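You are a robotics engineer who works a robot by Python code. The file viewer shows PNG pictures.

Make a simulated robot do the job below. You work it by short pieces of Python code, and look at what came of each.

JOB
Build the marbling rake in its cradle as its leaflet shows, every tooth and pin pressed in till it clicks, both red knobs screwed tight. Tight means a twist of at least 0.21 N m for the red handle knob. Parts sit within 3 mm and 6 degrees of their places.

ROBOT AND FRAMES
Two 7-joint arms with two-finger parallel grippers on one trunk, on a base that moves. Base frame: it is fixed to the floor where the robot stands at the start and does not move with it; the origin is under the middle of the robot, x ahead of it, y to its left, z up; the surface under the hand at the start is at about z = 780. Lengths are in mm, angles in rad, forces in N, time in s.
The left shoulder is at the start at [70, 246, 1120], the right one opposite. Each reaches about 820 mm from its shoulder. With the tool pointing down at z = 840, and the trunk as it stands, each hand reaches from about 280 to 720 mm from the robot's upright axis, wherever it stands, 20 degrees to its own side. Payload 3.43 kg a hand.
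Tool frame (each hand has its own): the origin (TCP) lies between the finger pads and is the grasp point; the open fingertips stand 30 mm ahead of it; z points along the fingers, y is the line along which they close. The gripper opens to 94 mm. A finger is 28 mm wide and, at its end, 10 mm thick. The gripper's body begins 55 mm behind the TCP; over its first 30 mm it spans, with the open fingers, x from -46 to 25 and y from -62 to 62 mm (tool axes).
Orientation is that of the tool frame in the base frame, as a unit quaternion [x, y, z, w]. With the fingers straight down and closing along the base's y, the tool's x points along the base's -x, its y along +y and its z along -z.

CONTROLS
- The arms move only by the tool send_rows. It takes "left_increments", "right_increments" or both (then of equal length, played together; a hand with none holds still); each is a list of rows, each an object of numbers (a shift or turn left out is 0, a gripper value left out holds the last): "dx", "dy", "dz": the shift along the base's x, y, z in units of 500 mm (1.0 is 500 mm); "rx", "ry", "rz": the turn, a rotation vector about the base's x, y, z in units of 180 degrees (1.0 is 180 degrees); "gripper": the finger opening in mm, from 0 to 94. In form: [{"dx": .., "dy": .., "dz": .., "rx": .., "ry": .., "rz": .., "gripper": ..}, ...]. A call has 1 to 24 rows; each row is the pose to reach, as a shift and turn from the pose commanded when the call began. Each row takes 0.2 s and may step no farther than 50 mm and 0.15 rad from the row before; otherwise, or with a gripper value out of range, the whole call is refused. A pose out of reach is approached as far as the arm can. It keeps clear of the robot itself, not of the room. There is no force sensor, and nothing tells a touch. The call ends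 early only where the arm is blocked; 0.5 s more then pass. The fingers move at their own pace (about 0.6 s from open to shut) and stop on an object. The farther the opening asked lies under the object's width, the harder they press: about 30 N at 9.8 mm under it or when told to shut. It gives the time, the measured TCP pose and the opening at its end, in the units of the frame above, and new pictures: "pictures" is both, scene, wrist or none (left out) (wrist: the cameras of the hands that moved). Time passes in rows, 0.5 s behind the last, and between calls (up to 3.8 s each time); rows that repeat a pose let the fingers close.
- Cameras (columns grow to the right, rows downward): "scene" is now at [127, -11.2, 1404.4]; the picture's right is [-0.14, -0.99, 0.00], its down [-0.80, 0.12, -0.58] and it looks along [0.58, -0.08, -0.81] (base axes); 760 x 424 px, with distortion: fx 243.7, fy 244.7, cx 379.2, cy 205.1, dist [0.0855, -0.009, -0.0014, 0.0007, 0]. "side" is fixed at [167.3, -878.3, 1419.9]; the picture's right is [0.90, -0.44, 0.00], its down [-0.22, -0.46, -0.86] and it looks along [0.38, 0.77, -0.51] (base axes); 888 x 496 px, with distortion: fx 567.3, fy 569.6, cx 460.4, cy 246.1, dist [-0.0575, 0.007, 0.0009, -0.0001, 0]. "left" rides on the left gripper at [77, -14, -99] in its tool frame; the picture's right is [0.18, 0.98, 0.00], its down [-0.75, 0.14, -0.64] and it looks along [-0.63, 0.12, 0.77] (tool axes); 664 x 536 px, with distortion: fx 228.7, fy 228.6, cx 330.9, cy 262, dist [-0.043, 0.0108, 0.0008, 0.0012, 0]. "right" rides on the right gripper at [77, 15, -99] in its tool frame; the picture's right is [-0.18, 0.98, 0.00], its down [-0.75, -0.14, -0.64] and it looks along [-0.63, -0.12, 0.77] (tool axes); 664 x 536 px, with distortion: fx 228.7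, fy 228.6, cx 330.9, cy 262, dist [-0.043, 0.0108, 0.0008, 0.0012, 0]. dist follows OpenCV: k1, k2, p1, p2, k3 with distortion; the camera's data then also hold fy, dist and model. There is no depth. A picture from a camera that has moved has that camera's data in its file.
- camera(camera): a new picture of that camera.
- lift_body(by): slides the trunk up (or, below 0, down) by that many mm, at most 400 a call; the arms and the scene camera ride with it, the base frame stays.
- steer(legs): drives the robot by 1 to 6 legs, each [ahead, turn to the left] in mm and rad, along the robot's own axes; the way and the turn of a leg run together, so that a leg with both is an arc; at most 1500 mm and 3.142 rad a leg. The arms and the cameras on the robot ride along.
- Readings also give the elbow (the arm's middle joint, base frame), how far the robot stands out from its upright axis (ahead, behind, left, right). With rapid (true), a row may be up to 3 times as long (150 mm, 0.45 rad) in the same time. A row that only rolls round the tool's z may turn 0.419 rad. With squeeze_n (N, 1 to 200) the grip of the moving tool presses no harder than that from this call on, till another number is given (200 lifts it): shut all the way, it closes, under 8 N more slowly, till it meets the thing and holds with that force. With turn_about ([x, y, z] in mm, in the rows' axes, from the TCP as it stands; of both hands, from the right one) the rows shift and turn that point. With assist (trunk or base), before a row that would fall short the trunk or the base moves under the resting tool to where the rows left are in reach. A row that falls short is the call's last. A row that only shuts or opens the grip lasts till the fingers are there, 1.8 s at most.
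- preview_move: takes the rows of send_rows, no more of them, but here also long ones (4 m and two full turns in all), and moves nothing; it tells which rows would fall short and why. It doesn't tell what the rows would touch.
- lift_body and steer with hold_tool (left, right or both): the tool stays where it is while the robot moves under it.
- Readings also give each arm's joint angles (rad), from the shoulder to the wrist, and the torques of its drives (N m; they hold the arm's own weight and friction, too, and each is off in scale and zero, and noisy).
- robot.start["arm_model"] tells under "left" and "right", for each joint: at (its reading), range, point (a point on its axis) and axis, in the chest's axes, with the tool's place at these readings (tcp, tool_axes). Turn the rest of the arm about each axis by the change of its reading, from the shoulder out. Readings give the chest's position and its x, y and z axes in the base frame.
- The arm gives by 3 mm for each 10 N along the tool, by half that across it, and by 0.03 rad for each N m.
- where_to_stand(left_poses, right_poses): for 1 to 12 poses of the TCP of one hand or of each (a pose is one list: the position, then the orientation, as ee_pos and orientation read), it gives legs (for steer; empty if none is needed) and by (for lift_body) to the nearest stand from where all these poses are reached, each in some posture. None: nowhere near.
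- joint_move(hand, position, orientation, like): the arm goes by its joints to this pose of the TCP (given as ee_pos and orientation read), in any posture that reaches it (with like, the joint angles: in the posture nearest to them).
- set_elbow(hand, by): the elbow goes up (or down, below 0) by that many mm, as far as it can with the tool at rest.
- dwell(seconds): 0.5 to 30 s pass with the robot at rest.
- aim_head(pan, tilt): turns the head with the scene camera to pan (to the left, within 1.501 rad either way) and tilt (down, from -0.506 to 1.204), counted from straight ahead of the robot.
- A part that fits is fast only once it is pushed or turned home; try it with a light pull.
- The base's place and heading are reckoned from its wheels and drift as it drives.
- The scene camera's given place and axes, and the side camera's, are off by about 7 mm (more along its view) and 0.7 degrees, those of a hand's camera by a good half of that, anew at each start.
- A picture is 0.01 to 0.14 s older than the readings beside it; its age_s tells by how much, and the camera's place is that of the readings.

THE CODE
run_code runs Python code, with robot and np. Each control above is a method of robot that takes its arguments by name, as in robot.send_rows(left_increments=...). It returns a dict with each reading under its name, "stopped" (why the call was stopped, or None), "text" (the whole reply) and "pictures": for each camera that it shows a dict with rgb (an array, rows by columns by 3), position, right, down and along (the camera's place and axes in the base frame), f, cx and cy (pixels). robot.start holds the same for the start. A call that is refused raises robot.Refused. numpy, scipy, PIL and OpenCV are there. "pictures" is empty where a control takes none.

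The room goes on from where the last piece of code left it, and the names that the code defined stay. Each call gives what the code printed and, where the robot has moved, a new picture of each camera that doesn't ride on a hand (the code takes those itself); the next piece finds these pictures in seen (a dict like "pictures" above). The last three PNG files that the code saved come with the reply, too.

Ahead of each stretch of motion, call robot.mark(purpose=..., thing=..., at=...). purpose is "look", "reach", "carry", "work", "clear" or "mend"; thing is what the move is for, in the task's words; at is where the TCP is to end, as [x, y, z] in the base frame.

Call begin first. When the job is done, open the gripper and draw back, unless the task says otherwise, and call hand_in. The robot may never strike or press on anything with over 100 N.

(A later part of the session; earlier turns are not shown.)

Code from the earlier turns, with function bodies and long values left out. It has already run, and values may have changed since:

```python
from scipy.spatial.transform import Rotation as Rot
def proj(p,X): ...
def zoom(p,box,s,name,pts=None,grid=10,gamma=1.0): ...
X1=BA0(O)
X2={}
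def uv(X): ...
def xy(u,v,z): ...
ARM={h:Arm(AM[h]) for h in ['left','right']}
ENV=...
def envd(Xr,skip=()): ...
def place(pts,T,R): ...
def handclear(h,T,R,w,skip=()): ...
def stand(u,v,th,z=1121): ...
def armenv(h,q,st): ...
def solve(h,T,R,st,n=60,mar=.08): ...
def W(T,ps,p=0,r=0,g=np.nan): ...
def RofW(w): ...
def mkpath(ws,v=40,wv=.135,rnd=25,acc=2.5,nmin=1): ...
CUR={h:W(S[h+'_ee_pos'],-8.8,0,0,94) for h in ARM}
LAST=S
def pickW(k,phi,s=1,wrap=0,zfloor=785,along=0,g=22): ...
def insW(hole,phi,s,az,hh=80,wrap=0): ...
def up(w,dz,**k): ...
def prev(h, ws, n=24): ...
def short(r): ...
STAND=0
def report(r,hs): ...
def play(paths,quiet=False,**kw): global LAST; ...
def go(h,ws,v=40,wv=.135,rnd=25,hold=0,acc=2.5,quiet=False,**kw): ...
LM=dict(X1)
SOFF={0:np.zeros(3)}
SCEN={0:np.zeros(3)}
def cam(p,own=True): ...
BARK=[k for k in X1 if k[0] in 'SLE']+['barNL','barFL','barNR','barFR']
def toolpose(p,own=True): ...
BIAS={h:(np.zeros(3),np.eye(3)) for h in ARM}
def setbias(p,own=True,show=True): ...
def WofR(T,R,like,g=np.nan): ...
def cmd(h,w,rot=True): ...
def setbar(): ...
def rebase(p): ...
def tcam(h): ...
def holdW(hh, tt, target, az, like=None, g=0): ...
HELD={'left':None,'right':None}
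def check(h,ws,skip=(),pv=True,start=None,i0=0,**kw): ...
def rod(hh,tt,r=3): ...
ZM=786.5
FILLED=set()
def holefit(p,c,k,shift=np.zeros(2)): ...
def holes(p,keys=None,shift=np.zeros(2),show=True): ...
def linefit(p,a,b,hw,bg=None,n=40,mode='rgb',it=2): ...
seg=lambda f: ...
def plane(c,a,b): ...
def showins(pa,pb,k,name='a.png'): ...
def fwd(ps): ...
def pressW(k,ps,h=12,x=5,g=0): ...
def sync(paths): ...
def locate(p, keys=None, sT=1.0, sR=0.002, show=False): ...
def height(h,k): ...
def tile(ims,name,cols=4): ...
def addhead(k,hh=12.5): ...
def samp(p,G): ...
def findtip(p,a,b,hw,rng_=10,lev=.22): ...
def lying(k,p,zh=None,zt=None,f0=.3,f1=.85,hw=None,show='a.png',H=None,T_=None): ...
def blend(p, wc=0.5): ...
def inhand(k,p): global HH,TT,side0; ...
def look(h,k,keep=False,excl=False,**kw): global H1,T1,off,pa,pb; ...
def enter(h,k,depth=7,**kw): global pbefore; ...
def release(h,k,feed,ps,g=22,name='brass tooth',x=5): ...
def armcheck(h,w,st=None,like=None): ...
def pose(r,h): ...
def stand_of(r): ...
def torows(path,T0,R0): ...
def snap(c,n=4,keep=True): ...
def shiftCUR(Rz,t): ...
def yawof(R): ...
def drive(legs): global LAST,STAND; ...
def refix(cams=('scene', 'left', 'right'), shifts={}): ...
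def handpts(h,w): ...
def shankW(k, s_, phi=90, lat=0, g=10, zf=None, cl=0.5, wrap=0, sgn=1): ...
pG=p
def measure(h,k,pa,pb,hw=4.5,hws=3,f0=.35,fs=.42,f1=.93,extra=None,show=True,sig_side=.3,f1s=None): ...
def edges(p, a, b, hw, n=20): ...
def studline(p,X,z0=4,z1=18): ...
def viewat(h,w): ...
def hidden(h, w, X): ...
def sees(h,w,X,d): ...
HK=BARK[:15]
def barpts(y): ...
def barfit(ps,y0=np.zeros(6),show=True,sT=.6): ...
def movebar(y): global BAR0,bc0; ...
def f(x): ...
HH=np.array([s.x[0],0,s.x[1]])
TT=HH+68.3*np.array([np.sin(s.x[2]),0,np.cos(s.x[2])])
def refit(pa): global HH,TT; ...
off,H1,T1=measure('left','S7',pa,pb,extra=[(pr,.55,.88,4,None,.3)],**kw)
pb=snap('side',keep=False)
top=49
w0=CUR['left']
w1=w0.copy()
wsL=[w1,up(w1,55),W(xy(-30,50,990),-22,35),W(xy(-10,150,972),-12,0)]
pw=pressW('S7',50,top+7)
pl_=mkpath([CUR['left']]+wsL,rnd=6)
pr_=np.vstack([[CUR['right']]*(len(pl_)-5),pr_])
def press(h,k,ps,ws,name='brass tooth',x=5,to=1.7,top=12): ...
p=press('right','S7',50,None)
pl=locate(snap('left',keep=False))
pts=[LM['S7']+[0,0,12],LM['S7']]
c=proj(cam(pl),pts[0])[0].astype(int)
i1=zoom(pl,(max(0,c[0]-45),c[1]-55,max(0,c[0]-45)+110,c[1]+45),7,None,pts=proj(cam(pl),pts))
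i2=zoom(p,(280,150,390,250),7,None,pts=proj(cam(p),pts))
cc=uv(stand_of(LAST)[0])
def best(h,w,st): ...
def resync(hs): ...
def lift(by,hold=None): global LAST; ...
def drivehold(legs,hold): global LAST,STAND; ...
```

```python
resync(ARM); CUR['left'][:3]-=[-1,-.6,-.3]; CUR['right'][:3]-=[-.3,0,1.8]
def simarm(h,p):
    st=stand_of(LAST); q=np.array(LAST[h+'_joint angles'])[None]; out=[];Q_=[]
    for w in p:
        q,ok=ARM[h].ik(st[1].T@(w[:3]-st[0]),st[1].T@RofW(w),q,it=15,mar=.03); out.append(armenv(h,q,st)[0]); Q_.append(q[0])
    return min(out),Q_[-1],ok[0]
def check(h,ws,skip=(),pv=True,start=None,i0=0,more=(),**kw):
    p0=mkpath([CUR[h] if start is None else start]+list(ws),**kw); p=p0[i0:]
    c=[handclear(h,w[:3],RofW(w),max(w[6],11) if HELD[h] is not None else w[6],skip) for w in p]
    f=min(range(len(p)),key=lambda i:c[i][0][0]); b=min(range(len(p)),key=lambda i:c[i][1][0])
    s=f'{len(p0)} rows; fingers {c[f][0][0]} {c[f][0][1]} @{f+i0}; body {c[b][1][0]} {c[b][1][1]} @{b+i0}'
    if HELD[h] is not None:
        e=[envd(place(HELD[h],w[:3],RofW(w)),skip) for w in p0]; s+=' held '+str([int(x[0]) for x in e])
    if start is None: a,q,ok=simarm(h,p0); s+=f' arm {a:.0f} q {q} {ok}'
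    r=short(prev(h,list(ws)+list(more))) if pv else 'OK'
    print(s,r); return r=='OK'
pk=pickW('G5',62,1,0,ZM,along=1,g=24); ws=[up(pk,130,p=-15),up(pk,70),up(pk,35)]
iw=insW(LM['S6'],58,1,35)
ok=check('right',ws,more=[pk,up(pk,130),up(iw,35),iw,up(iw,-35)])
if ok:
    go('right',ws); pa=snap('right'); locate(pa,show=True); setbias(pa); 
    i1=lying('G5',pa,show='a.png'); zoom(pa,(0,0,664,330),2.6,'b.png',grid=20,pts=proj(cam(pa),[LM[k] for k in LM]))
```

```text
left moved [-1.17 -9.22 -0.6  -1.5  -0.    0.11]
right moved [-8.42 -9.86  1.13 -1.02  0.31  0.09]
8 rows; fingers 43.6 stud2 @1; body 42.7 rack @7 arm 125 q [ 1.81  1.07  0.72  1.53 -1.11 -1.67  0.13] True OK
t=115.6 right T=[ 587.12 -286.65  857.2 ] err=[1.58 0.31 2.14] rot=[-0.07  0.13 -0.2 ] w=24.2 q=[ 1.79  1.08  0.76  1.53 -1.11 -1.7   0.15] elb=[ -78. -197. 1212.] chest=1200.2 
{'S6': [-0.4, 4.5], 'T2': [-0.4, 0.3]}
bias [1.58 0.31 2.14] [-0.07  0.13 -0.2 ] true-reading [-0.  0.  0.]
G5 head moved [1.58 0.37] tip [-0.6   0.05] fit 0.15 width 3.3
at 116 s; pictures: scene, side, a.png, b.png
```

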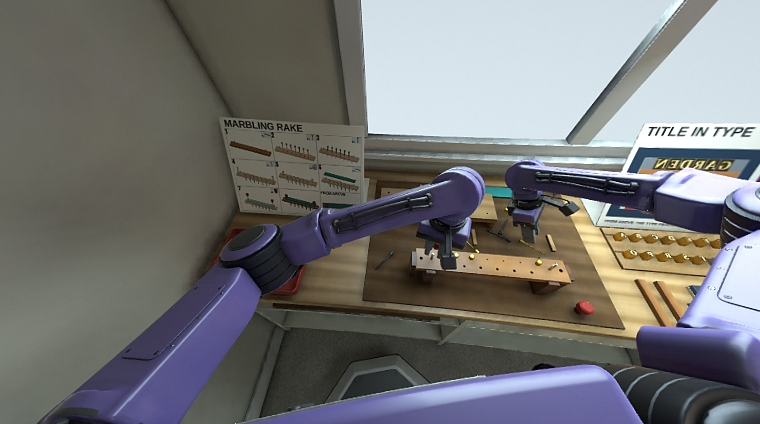

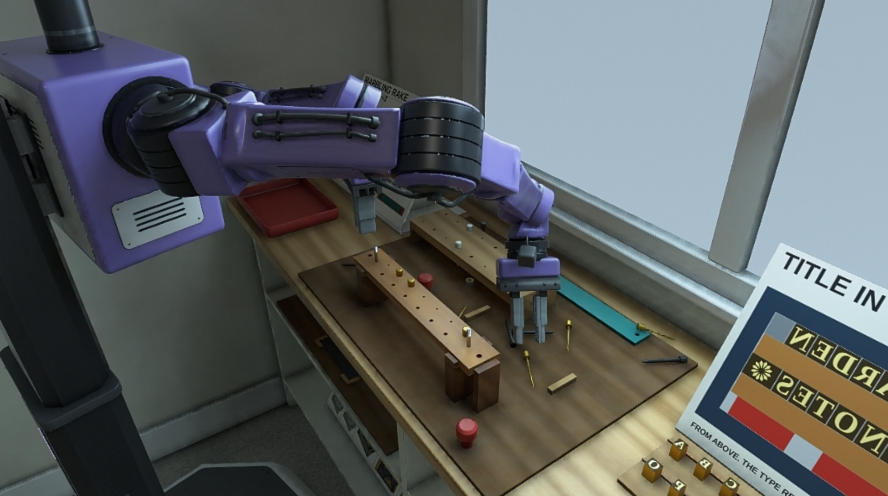

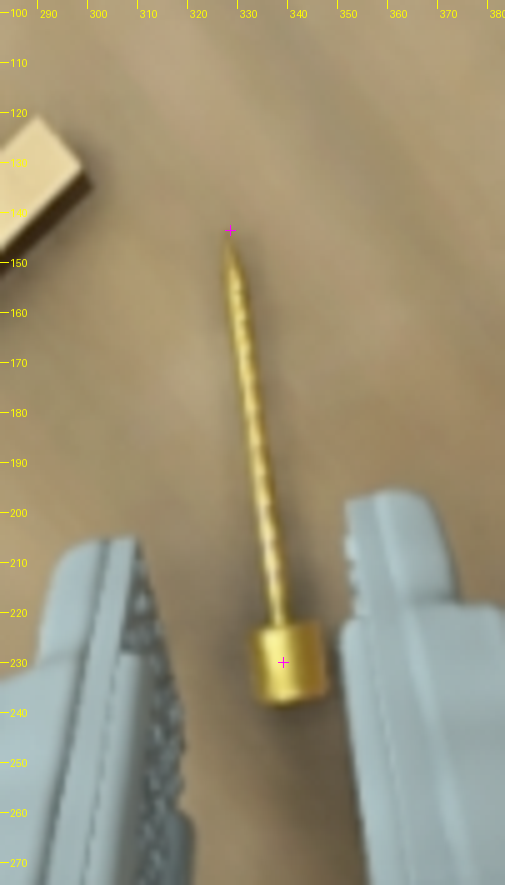

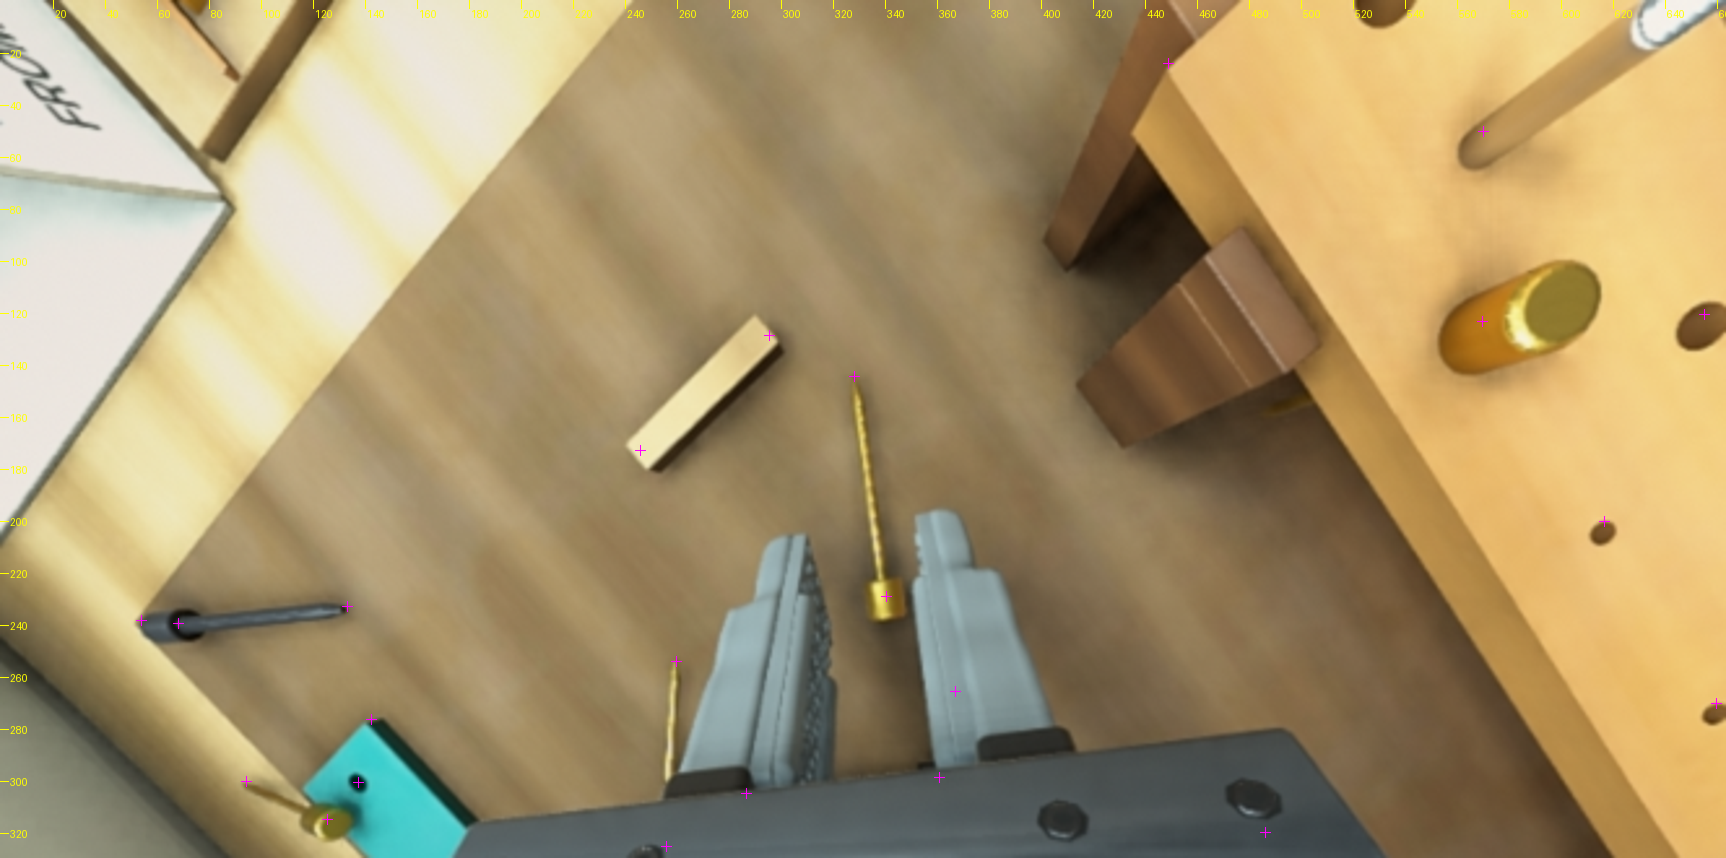

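```python
B0={'left':np.array([-.8,-.5,-.4]),'right':np.array([.3,0,2.1])}
def blend(p,wc=.5):
    p['e']=np.r_[wc*(p['cmd'][:3]+B0[p['cam']]-p['T']),0,0,0]; return p
pa['obs']={}; blend(pa); setbias(pa); lying('G5',pa,show=None)
def descend(h,k,pk,zh=None,zt=None,pre=14,**kw):
    global pG
    c=cmd(h,pk); go(h,[up(c,pre),c],v=15,acc=1.5)
    pG=blend(snap(h,keep=False)); lying(k,pG,zh=zh,zt=zt,**kw); T,R=toolpose(pG); print('in hand',R.T@(X2[k+'h']-T),R.T@(X2[k+'t']-T),LAST[h+'_joint torques'])
pk=pickW('G5',62,1,0,ZM,along=1,g=24); descend('right','G5',pk)
```

```text
bias [0.94 0.15 2.12] [-0.07  0.13 -0.2 ] true-reading [-0.64 -0.15 -0.02]
G5 head moved [-0.66 -0.13] tip [-0.53 -0.19] fit 0.13 width 3.2
t=116.8 right T=[ 587.43 -287.55  820.9 ] err=[ 1.78 -0.63  2.96] rot=[-0.11  0.27  0.14] w=24.2 q=[ 1.69  1.01  0.75  1.44 -1.12 -1.58  0.11] elb=[ -65. -183. 1200.] chest=1200.3 
G5 head moved [-1.19 -0.35] tip [-0.91 -0.47] fit 0.12 width 3.0
in hand [-8.7   1.21 27.71] [49.18  1.3  63.41] [11.42, -1.64, 5.37, -1.08, -0.07, -0.18, -0.01]
at 117 s; pictures: scene, side, a.png
```

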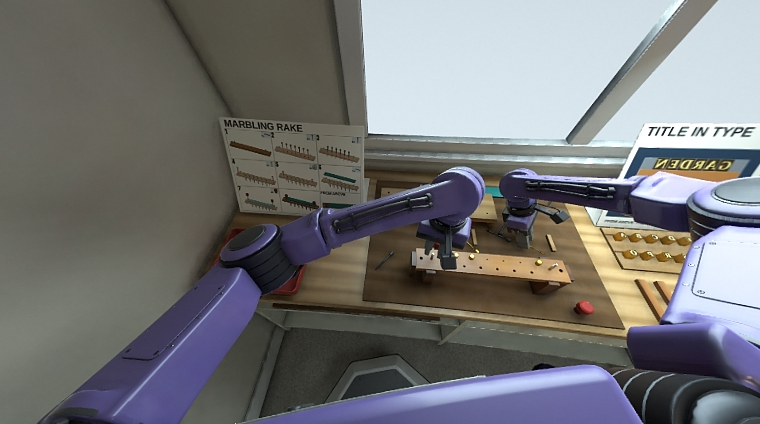

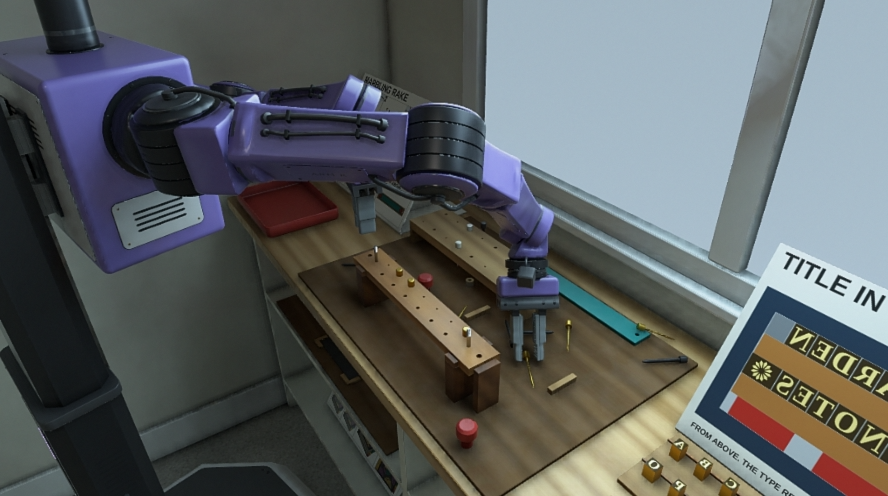

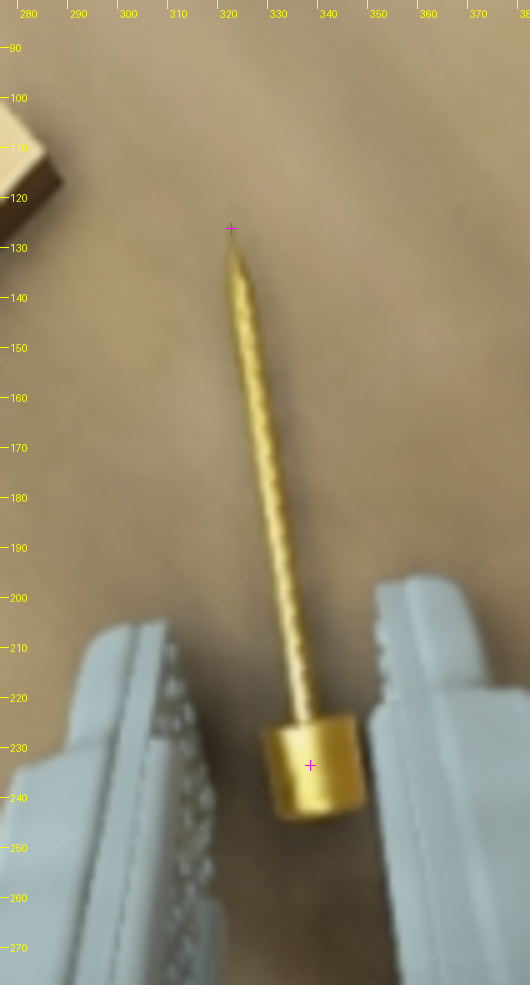

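```python
import inspect
print(ENV); print(CUR); print(BIAS); print(HELD.keys(), FILLED); print({k:np.round(uv(v),1).tolist() for k,v in LM.items()})
print({k:np.round(uv(v),1).tolist() for k,v in X2.items()})
print(LAST.keys())
from PIL import Image
s=robot.camera(camera='side')['pictures']['side']; Image.fromarray(s['rgb']).resize((1776,992),Image.LANCZOS).save('a.png')
s=robot.camera(camera='scene')['pictures']['scene']; Image.fromarray(s['rgb']).resize((1520,848),Image.LANCZOS).save('b.png')
Image.fromarray(pG['rgb']).resize((1328,1072),Image.LANCZOS).save('c.png')
```

```text
{'table': (-113, 408, -1500, 800, 700, 780.3), 'mat': (-95, 345, -320, 315, 770, 786.5), 'bar': (np.float64(-25.744235948210836), np.float64(30.255764051789164), np.float64(-188.00164017871055), np.float64(179.99835982128945), np.float64(855.0081747338801), np.float64(871.0081747338801)), 'stud1': (np.float64(-1.8980327498898453), np.float64(4.101967250110155), np.float64(136.2024386186895), np.float64(142.2024386186895), np.float64(871.347991660629), np.float64(903.347991660629)), 'stud2': (np.float64(0.24983360711618197), np.float64(6.249833607116182), np.float64(-149.7894909075548), np.float64(-143.7894909075548), np.float64(871.4019913655212), np.float64(903.4019913655212)), 'cr1': (np.float64(-35.744235948210836), np.float64(40.255764051789164), np.float64(123.99835982128945), np.float64(151.99835982128945), 785, np.float64(867.0081747338801)), 'cr2': (np.float64(-35.744235948210836), np.float64(40.255764051789164), np.float64(-160.00164017871055), np.float64(-132.00164017871055), 785, np.float64(867.0081747338801)), 'ce1': (np.float64(-18.744235948210836), np.float64(23.255764051789164), np.float64(179.99835982128945), np.float64(191.99835982128945), 785, np.float64(867.0081747338801)),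 'ce2': (np.float64(-18.744235948210836), np.float64(23.255764051789164), np.float64(-200.00164017871055), np.float64(-188.00164017871055), 785, np.float64(867.0081747338801)), 'rack': (159, 261, -66, 294, 785, 843), 'W1': (173, 185, 132, 144, 842, 854), 'W2': (233, 245, 177, 189, 842, 854), 'K5': (257, 267, 160, 170, 785, 861), 'wall': (408, 600, -1500, 800, 0, 2500), 'sill': (359, 408, -1000, 480, 878, 895), 'frame': (381, 408, -1000, 450, 894, 2000), 'lwall': (-2000, 600, 790, 900, 0, 2500), 'tray': (-100, 115, 450, 770, 780, 812), 'KA': (69, 99, 96, 126, 785, 823), 'KB': (-80, -50, -244, -214, 785, 823), 'st1': (95, 149, -9, -1, 785, 796), 'st2': (95, 149, -230, -221, 785, 796), 'type': (40, 170, -800, -355, 780, 815), 'press': (-100, 30, -800, -360, 780, 800), 'hS2': (np.float64(7.686994667604866), np.float64(19.686994667604864), np.float64(70.15549078021053), np.float64(82.15549078021053), np.float64(870.9812568933327), np.float64(883.4812568933327)), 'hS3': (np.float64(7.965385870254595), np.float64(19.965385870254593), np.float64(30.09032611895482), np.float64(42.09032611895482), np.float64(871.0193298430622), np.float64(883.5193298430622)), 'hS7': (np.float64(8.681910218371113), np.float64(20.681910218371115), np.float64(-130.3465619771238), np.float64(-118.3465619771238), np.float64(871.4166928372042), np.float64(883.9166928372042))}
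{'left': array([407.64, -22.67, 971.7 , -12.8 ,  -0.  ,   0.11,  18.  ]), 'right': array([ 585.65, -286.92,  817.94,   58.52,  -27.89,   -0.1 ,   24.  ])}
{'left': (array([-1.3 , -0.69, -0.26]), array([[ 1.,  0., -0.],
       [-0.,  1., -0.],
       [ 0.,  0.,  1.]])), 'right': (array([0.94, 0.15, 2.12]), array([[ 1.,  0.,  0.],
       [-0.,  1.,  0.],
       [-0., -0.,  1.]]))}
dict_keys(['left', 'right']) {'S3', 'S2', 'S7'}
{'S1': [13.1, 116.0, 871.4], 'S2': [13.3, 75.9, 871.4], 'S3': [13.6, 35.8, 871.4], 'S4': [13.9, -4.3, 871.4], 'S5': [14.2, -44.3, 871.4], 'S6': [14.5, -84.4, 871.4], 'S7': [14.7, -124.3, 871.4], 'L1': [-10.8, 95.7, 871.4], 'L2': [-10.4, 55.6, 871.4], 'L3': [-10.2, 15.6, 871.4], 'L4': [-10.0, -24.5, 871.4], 'L5': [-9.7, -64.6, 871.4], 'L6': [-9.4, -104.6, 871.4], 'E1': [0.7, 165.1, 871.3], 'E2': [3.4, -173.4, 871.4], 'F1': [180.2, 267.8, 843.3], 'F2': [180.6, 223.6, 843.3], 'F3': [180.8, 179.5, 843.2], 'F5': [181.3, 91.4, 843.2], 'F6': [181.8, 47.4, 843.2], 'F7': [182.1, 3.3, 843.2], 'F8': [182.5, -40.6, 843.2], 'B1': [240.1, 268.2, 843.2], 'B2': [240.7, 224.2, 843.2], 'B4': [241.5, 136.1, 843.3], 'B5': [241.7, 92.0, 843.2], 'B6': [242.3, 47.7, 843.2], 'B7': [242.4, 3.8, 843.2], 'T1': [313.0, 67.6, 793.9], 'T2': [315.2, -217.3, 795.3], 'K2h': [123.5, -109.9, 794.5], 'K2t': [156.2, -51.1, 789.8], 'K3h': [145.3, -89.8, 793.9], 'K3t': [203.3, -124.4, 789.5], 'G5h': [121.7, -147.0, 794.3], 'G5t': [88.2, -204.7, 786.9], 'G6h': [237.3, -127.9, 794.8], 'G6t': [191.6, -174.6, 787.3], 'G7h': [328.2, -213.4, 803.1], 'G7t': [374.7, -254.8, 779.6], 'K4h': [328.0, -303.5, 792.7], 'K4t': [272.2, -265.2, 789.6], 'matFR': [347.9, -320.1, 785.9], 'rackNR': [162.4, -67.6, 843.2], 'rackFR': [262.0, -66.3, 843.3], 'tealNR': [293.3, -230.3, 793.8], 'tealFL': [333.4, 82.5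, 795.6], 'G1h': [-11.9, 307.5, 794.2], 'K1t': [-8.7, 287.8, 790.1], 'G2h': [120.8, 365.9, 786.2], 'G2t': [124.8, 297.9, 791.7], 'K5top': [264.0, 162.3, 861.3], 'W1': [181.2, 135.5, 854.5], 'W2': [240.7, 179.8, 854.6], 'SP1': [169.7, 79.4, 799.5], 'KA': [85.7, 107.4, 823.9], 'G4t': [127.9, 28.9, 786.4], 'matFL': [342.7, 318.1, 787.1], 'rackNL': [159.4, 292.7, 843.2], 'rackFL': [260.0, 293.6, 843.2], 'stud1': [2.1, 139.7, 902.8], 'stud1b': [1.3, 139.5, 871.7], 'barNL': [-27.0, 178.5, 871.4], 'barFL': [29.0, 178.7, 871.4], 'leafNR': [167.1, 348.7, 777.2], 'leafFR': [352.7, 346.8, 784.9], 'K1h': [43.1, 244.6, 793.8], 'G1t': [48.6, 277.1, 789.0], 'G4h': [73.4, -11.0, 795.7], 'KB': [-61.1, -232.1, 823.4], 'stud2': [3.1, -146.6, 904.0], 'stud2b': [3.2, -147.8, 872.2], 'barNR': [-24.3, -186.2, 871.4], 'barFR': [31.6, -185.8, 871.4], 'matNL': [-94.4, 313.8, 786.9], 'st1a': [148.7, -8.0, 797.8], 'st1b': [98.1, -7.7, 795.7], 'st2a': [151.5, -228.3, 797.4], 'st2b': [100.7, -227.3, 794.9], 'G3h': [278.4, 295.9, 791.8]}
{'G1h': [-11.8, 306.8, 791.9], 'G1t': [48.9, 276.4, 787.7], 'G2h': [120.6, 364.9, 787.4], 'G2t': [124.3, 297.0, 793.1], 'G3h': [278.9, 297.6, 792.1], 'G3t': [306.4, 235.5, 787.7], 'G4h': [73.4, -11.0, 795.7], 'G4t': [127.9, 28.9, 786.4], 'G5h': [121.4, -147.0, 791.9], 'G5t': [86.1, -205.0, 787.7], 'G6h': [237.3, -127.9, 794.8], 'G6t': [191.6, -174.6, 787.3], 'G7h': [328.2, -213.4, 803.1], 'G7t': [374.7, -254.8, 779.6], 'K1h': [41.3, 248.3, 794.3], 'K1t': [-9.9, 292.5, 788.6], 'K2h': [123.5, -109.9, 794.5], 'K2t': [156.2, -51.1, 789.8], 'K3h': [145.3, -89.8, 793.9], 'K3t': [203.3, -124.4, 789.5], 'K4h': [328.0, -303.5, 792.7], 'K4t': [272.2, -265.2, 789.6], 'K5top': [262.3, 164.9, 860.2], 'K6a': [282.1, 113.6, 790.0], 'K6b': [312.3, 131.1, 790.0], 'K6h': [314.7, 132.0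, 790.0], 'KA': [83.8, 110.9, 822.1], 'KB': [-65.4, -229.2, 822.2], 'SP1': [167.9, 82.3, 798.0], 'W1': [179.4, 138.5, 853.3], 'W2': [239.2, 182.7, 853.4], 'barFL': [27.7, 182.7, 870.0], 'barFR': [28.3, -182.9, 869.9], 'barNL': [-27.9, 183.6, 868.6], 'barNR': [-27.7, -183.3, 869.7], 'leafFR': [351.0, 348.6, 784.1], 'leafNR': [166.2, 351.9, 775.7], 'matFL': [341.5, 320.7, 785.1], 'matFR': [345.7, -317.8, 784.5], 'matNL': [-94.2, 320.1, 782.0], 'matNR': [-96.3, -316.6, 790.0], 'rackFL': [258.4, 295.5, 841.8], 'rackFR': [259.3, -63.7, 842.5], 'rackNL': [159.4, 296.2, 840.6], 'rackNR': [159.9, -65.1, 840.9], 'st1a': [146.6, -5.1, 796.3], 'st1b': [96.1, -4.6, 794.1], 'st2a': [148.0, -226.1, 796.4], 'st2b': [97.4, -224.8, 793.8], 'stud1': [1.0, 144.0, 900.7], 'stud1b': [-0.2, 144.1, 869.4], 'stud2': [0.1, -143.5, 902.2], 'stud2b': [0.2, -144.8, 870.8], 'tealFL': [331.6, 84.7, 794.3], 'tealFR': [337.5, -224.8, 790.0], 'tealNL': [290.4, 83.7, 790.0], 'tealNR': [291.2, -227.8, 792.4], 'unk': [31.2, -131.4, 868.0], 'K6t': [253.7, 97.6, 790.0]}
dict_keys(['stopped', 'text', 't', 'left_ee_pos', 'left_orientation', 'left_gripper_width', 'left_joint angles', 'left_joint torques', 'left_elbow', 'right_ee_pos', 'right_orientation', 'right_gripper_width', 'right_joint angles', 'right_joint torques', 'right_elbow', "right joints allow a turn about the tool's z of", 'trunk travel left (down, up)', 'robot x, y, heading', 'stands out', 'chest position', 'chest axes', 'head pan, tilt', 'pictures'])
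at 117 s; pictures: a.png, b.png, c.png
```

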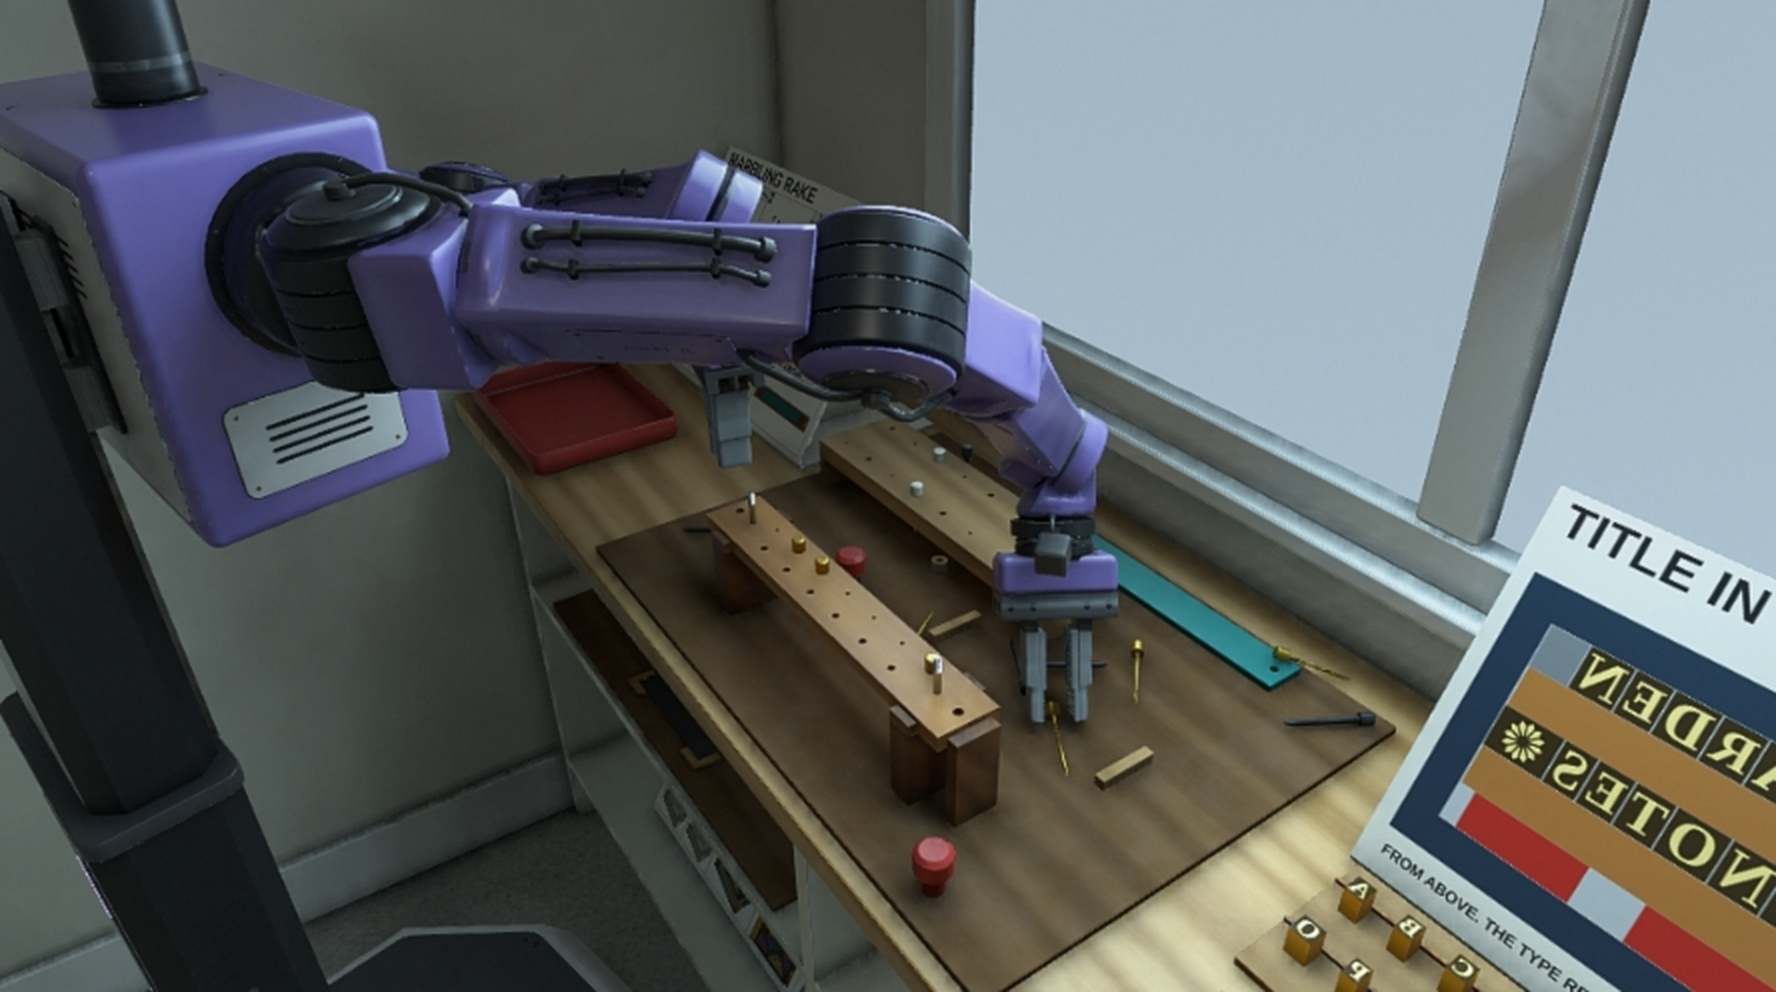

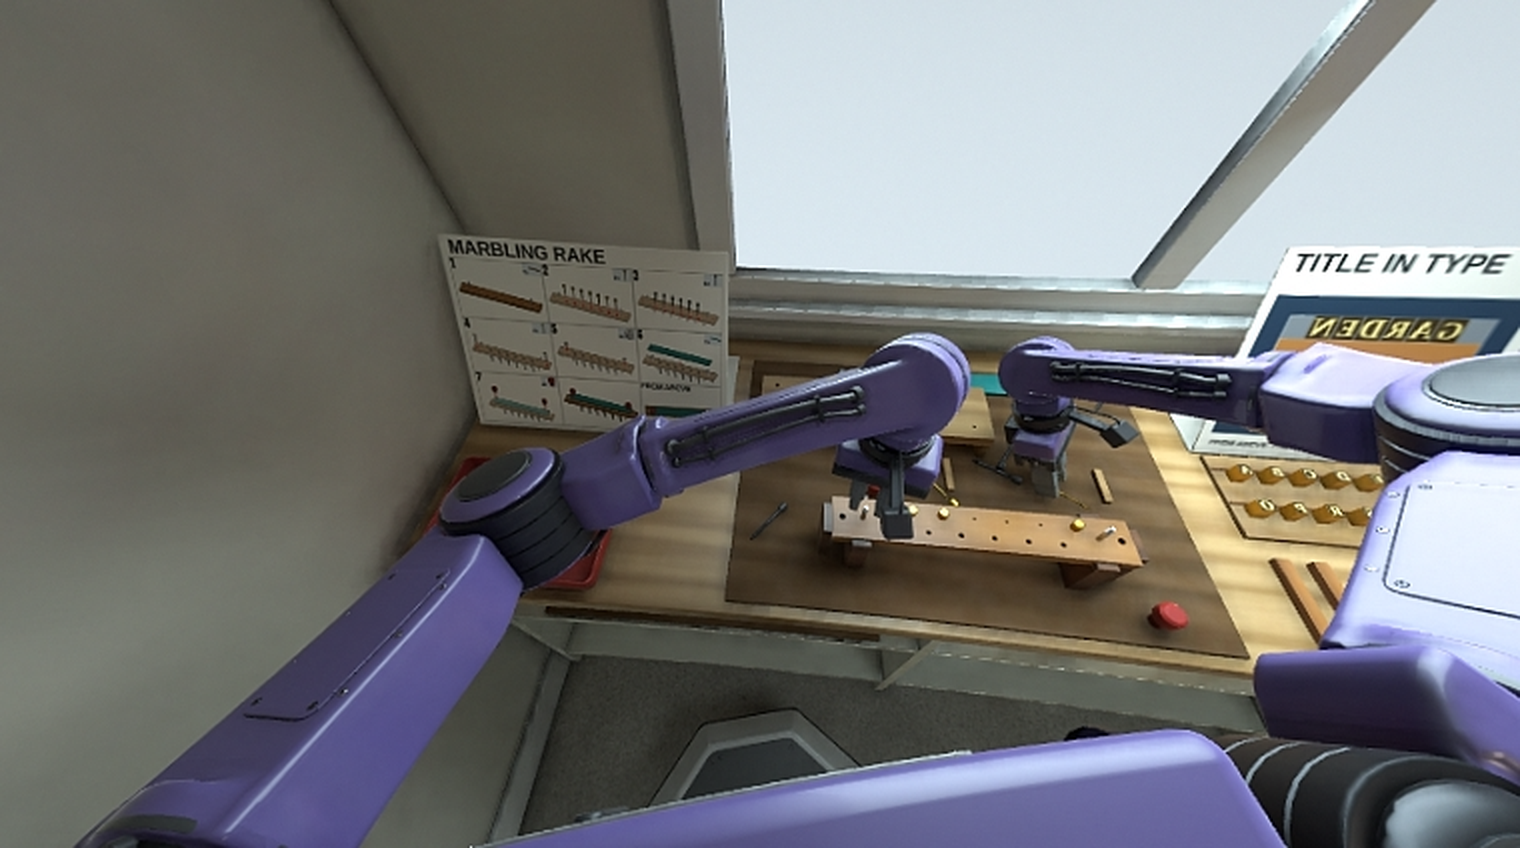

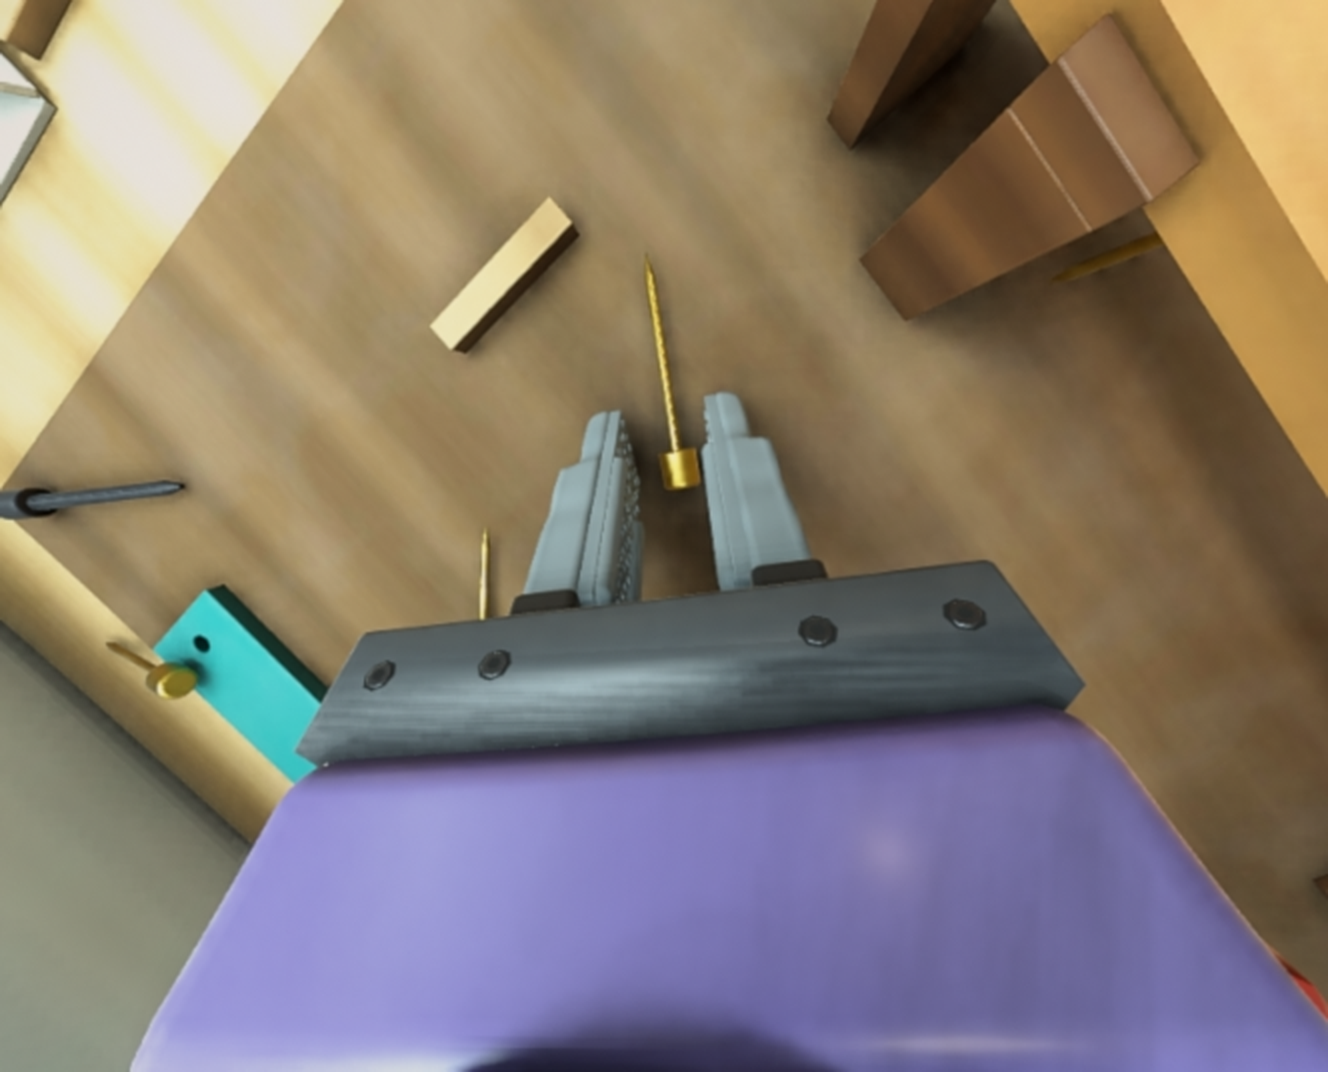

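```python
pl=locate(snap('left',keep=False),HK); Image.fromarray(pl['rgb']).resize((1328,1072),Image.LANCZOS).save('a.png')
print(HK,BARK,B0)
print(proj(cam(pl),[LM['S6'],LM['S6']+[0,0,80]]))
```

```text
['S1', 'S2', 'S3', 'S4', 'S5', 'S6', 'S7', 'L1', 'L2', 'L3', 'L4', 'L5', 'L6', 'E1', 'E2'] ['S1', 'S2', 'S3', 'S4', 'S5', 'S6', 'S7', 'L1', 'L2', 'L3', 'L4', 'L5', 'L6', 'E1', 'E2', 'barNL', 'barFL', 'barNR', 'barFR'] {'left': array([-0.8, -0.5, -0.4]), 'right': array([0.3, 0. , 2.1])}
[[105.42 223.47]
 [ 23.81 278.46]]
at 117 s; pictures: a.png
```

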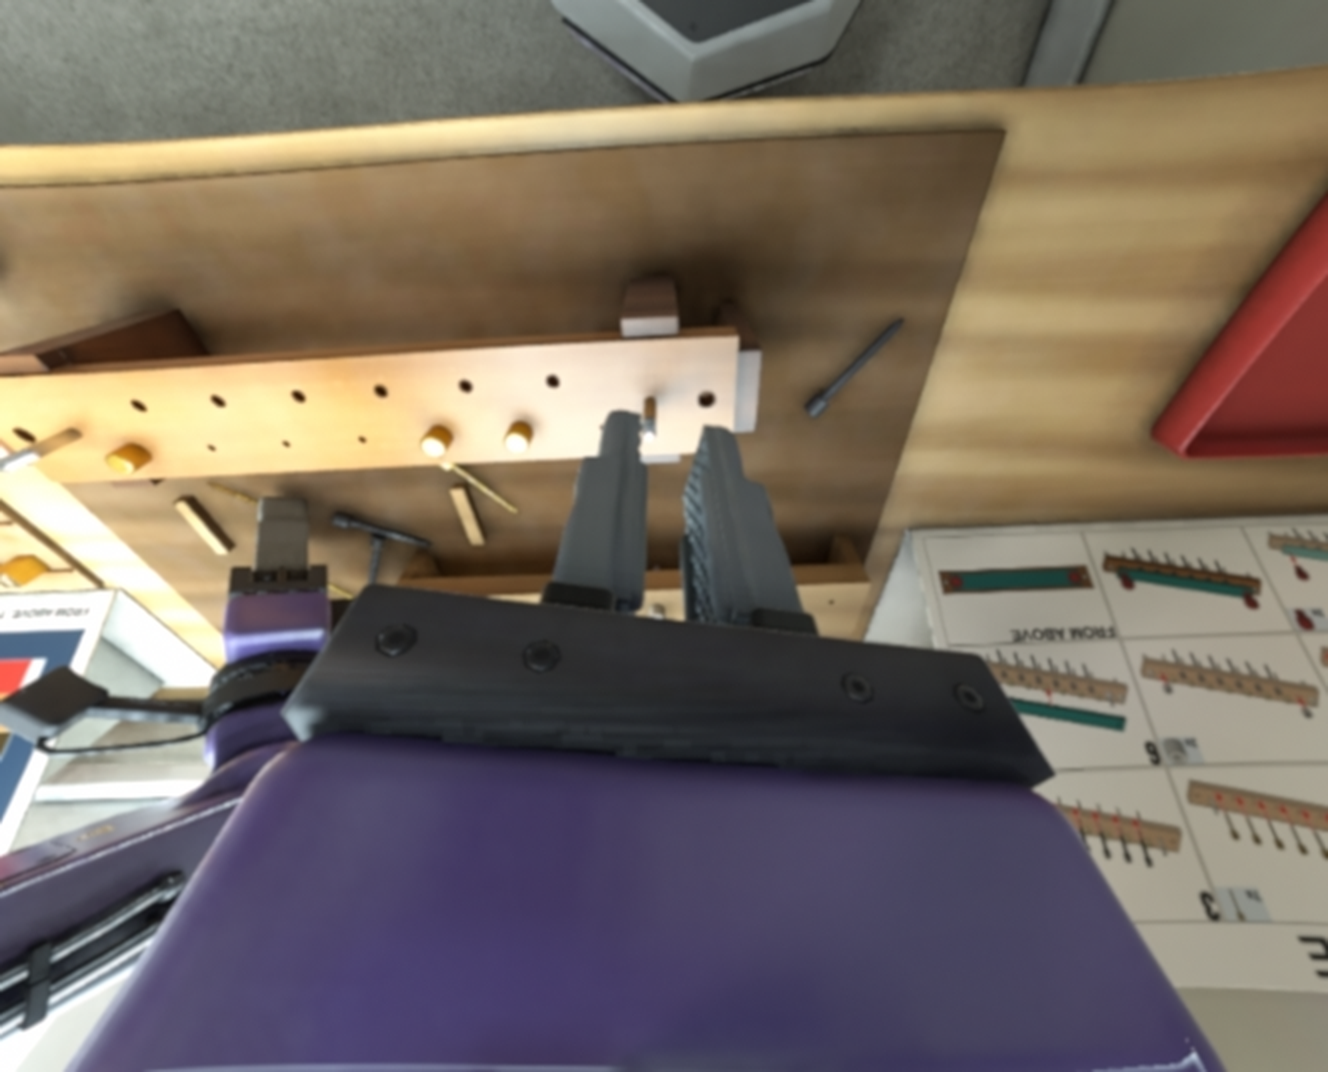

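```python
robot.mark(purpose='reach',thing='brass tooth',at=CUR['right'][:3].tolist())
c=up(CUR['right'],-.7,g=0); play({'right':np.array([c])},squeeze_n=15)
X2['G5h'][2]+=.7; X2['G5t'][2]+=.7
inhand('G5',pG)
p=snap('right',keep=False); T,R=toolpose(p); zoom(p,(280,100,400,270),6,'a.png',pts=proj(cam(p),[T+R@HH,T+R@TT]))
iw=cmd('right',holdW(HH,TT,LM['S6']+[0,0,9],35)); print(iw)
ws=[up(CUR['right'],130),up(iw,35),iw]; check('right',ws,i0=3)
```

```text
t=117.8 right T=[ 587.23 -287.25  820.8 ] err=[ 1.58 -0.33  3.56] rot=[-0.24  0.05  0.2 ] w=10.5 q=[ 1.69  1.01  0.75  1.44 -1.13 -1.58  0.11] elb=[ -65. -183. 1200.] chest=1199.2 
in hand [-8.37  0.   27.1 ] [49.51  0.   62.79] angle 58.33835730630576
[ 447.48 -265.31  953.39   35.26   58.48   -0.07    0.  ]
19 rows; fingers 42.0 stud2 @18; body 69.5 stud2 @18 held [3, 26, 57, 60, 66, 56, 46, 37, 30, 26, 20, 14, 13, 17, 26, 36, 32, 15, 7] arm 95 q [ 1.65  2.53  0.99  2.39 -0.97 -0.53 -0.96] True OK
at 118 s; pictures: scene, side, a.png
```

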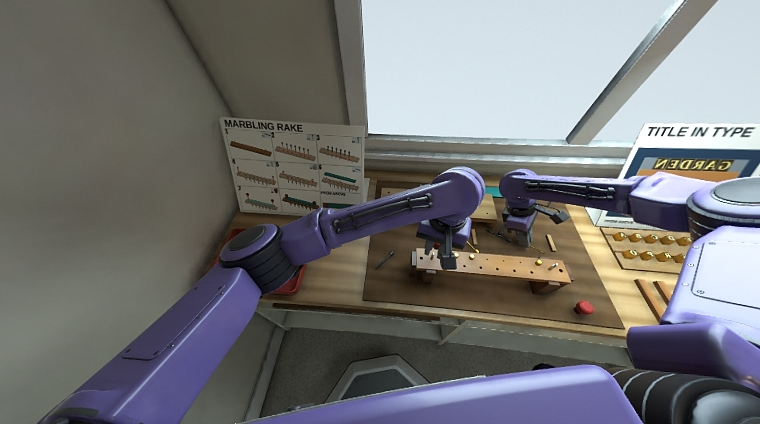

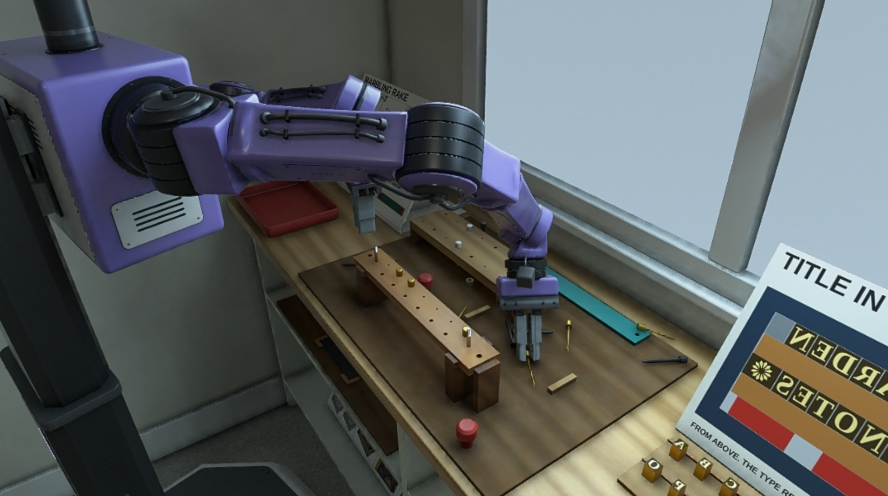

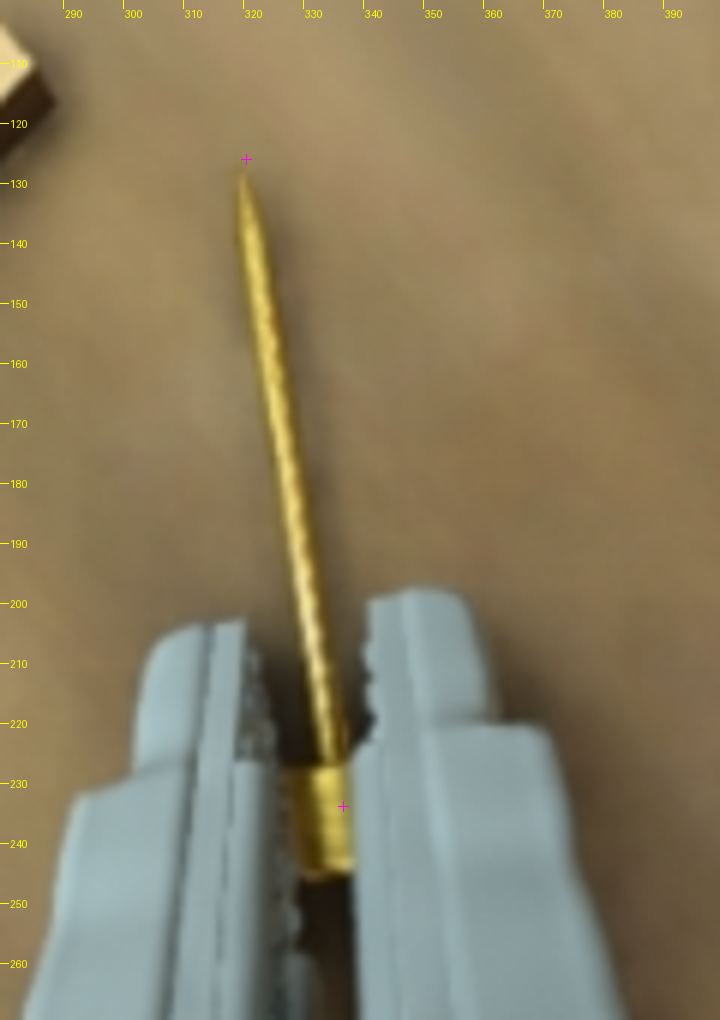

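```python
def look2(h,k,o,bg=None,excl=False,hwo=3.5,fo=.42,f1o=.93,sig=.25,name='a.png',side=False,**kw):
    # own camera plus the other hand's camera as observer
    global pa,pb,po,off,H1,T1
    ks=[j for j in X1 if not(excl and j==k)]
    pa=locate(snap(h,keep=False),ks); po=locate(snap(o,keep=False),ks); setbias(pa); print('holes',pa.get('n'),po.get('n'))
    pb=snap('side',keep=False) if side else None
    off,H1,T1=measure(h,k,pa,pb,extra=[(po,fo,f1o,hwo,bg,sig)],**kw)
    c=proj(cam(pa),LM[k])[0].astype(int); i1=zoom(pa,(c[0]-50,c[1]-25,c[0]+40,c[1]+125),6,None,pts=list(pa['line'][:2])+[proj(cam(pa),T1)[0]],gamma=.8)
    u=proj(cam(po),[LM[k],T1,H1]); lo=(u.min(0)-22).astype(int); hi=(u.max(0)+22).astype(int); s=min(900/(hi[1]-lo[1]),1000/(hi[0]-lo[0]))
    i2=zoom(po,(lo[0],lo[1],hi[0],hi[1]),s,None,pts=list(po['line'][:2])+[u[1]],gamma=1.)
    im=Image.new('RGB',(i1.width+i2.width,900)); im.paste(i1,(0,0)); im.paste(i2,(i1.width,0)); im.save(name)
ws=[up(CUR['right'],145),up(iw,45),iw]
if check('right',ws,i0=3):
    robot.mark(purpose='carry',thing='brass tooth to its hole in the bar',at=iw[:3].tolist())
    go('right',ws)
    look2('right','S6','left',bg=None)
```

```text
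19 rows; fingers 42.0 stud2 @18; body 69.5 stud2 @18 held [3, 27, 57, 62, 76, 68, 58, 49, 42, 35, 29, 24, 24, 28, 36, 45, 37, 15, 7] arm 95 q [ 1.62  2.51  1.    2.39 -0.93 -0.5  -1.  ] True OK
t=122.2 right T=[ 448.5  -265.35  955.5 ] err=[ 1.02 -0.04  2.11] rot=[-0.15  0.12 -0.19] w=10.4 q=[ 1.61  2.51  1.    2.39 -0.94 -0.49 -1.  ] elb=[-453. -229. 1175.] chest=1200.5 
bias [ 0.79 -1.    1.92] [ 0.05 -0.07 -0.16] true-reading [-0.23 -0.96 -0.2 ]
holes 16 11
right shift px [-0.06  0.01] [ 0.58 -0.09] fit 0.1 width 5.3 hole res [0.14 0.12]
left shift px [-0.95 -1.43] [-0.86 -1.29] fit 0.1 width 3.9 hole res [ 0.04 -0.  ]
tip shift [-1.18 -0.61] head shift [-0.57 -0.71] sd [0.25 0.31] tip-hole [-1.09 -1.59  8.9 ] lean deg [-0.32  0.2 ]
at 122 s; pictures: scene, side, a.png
```

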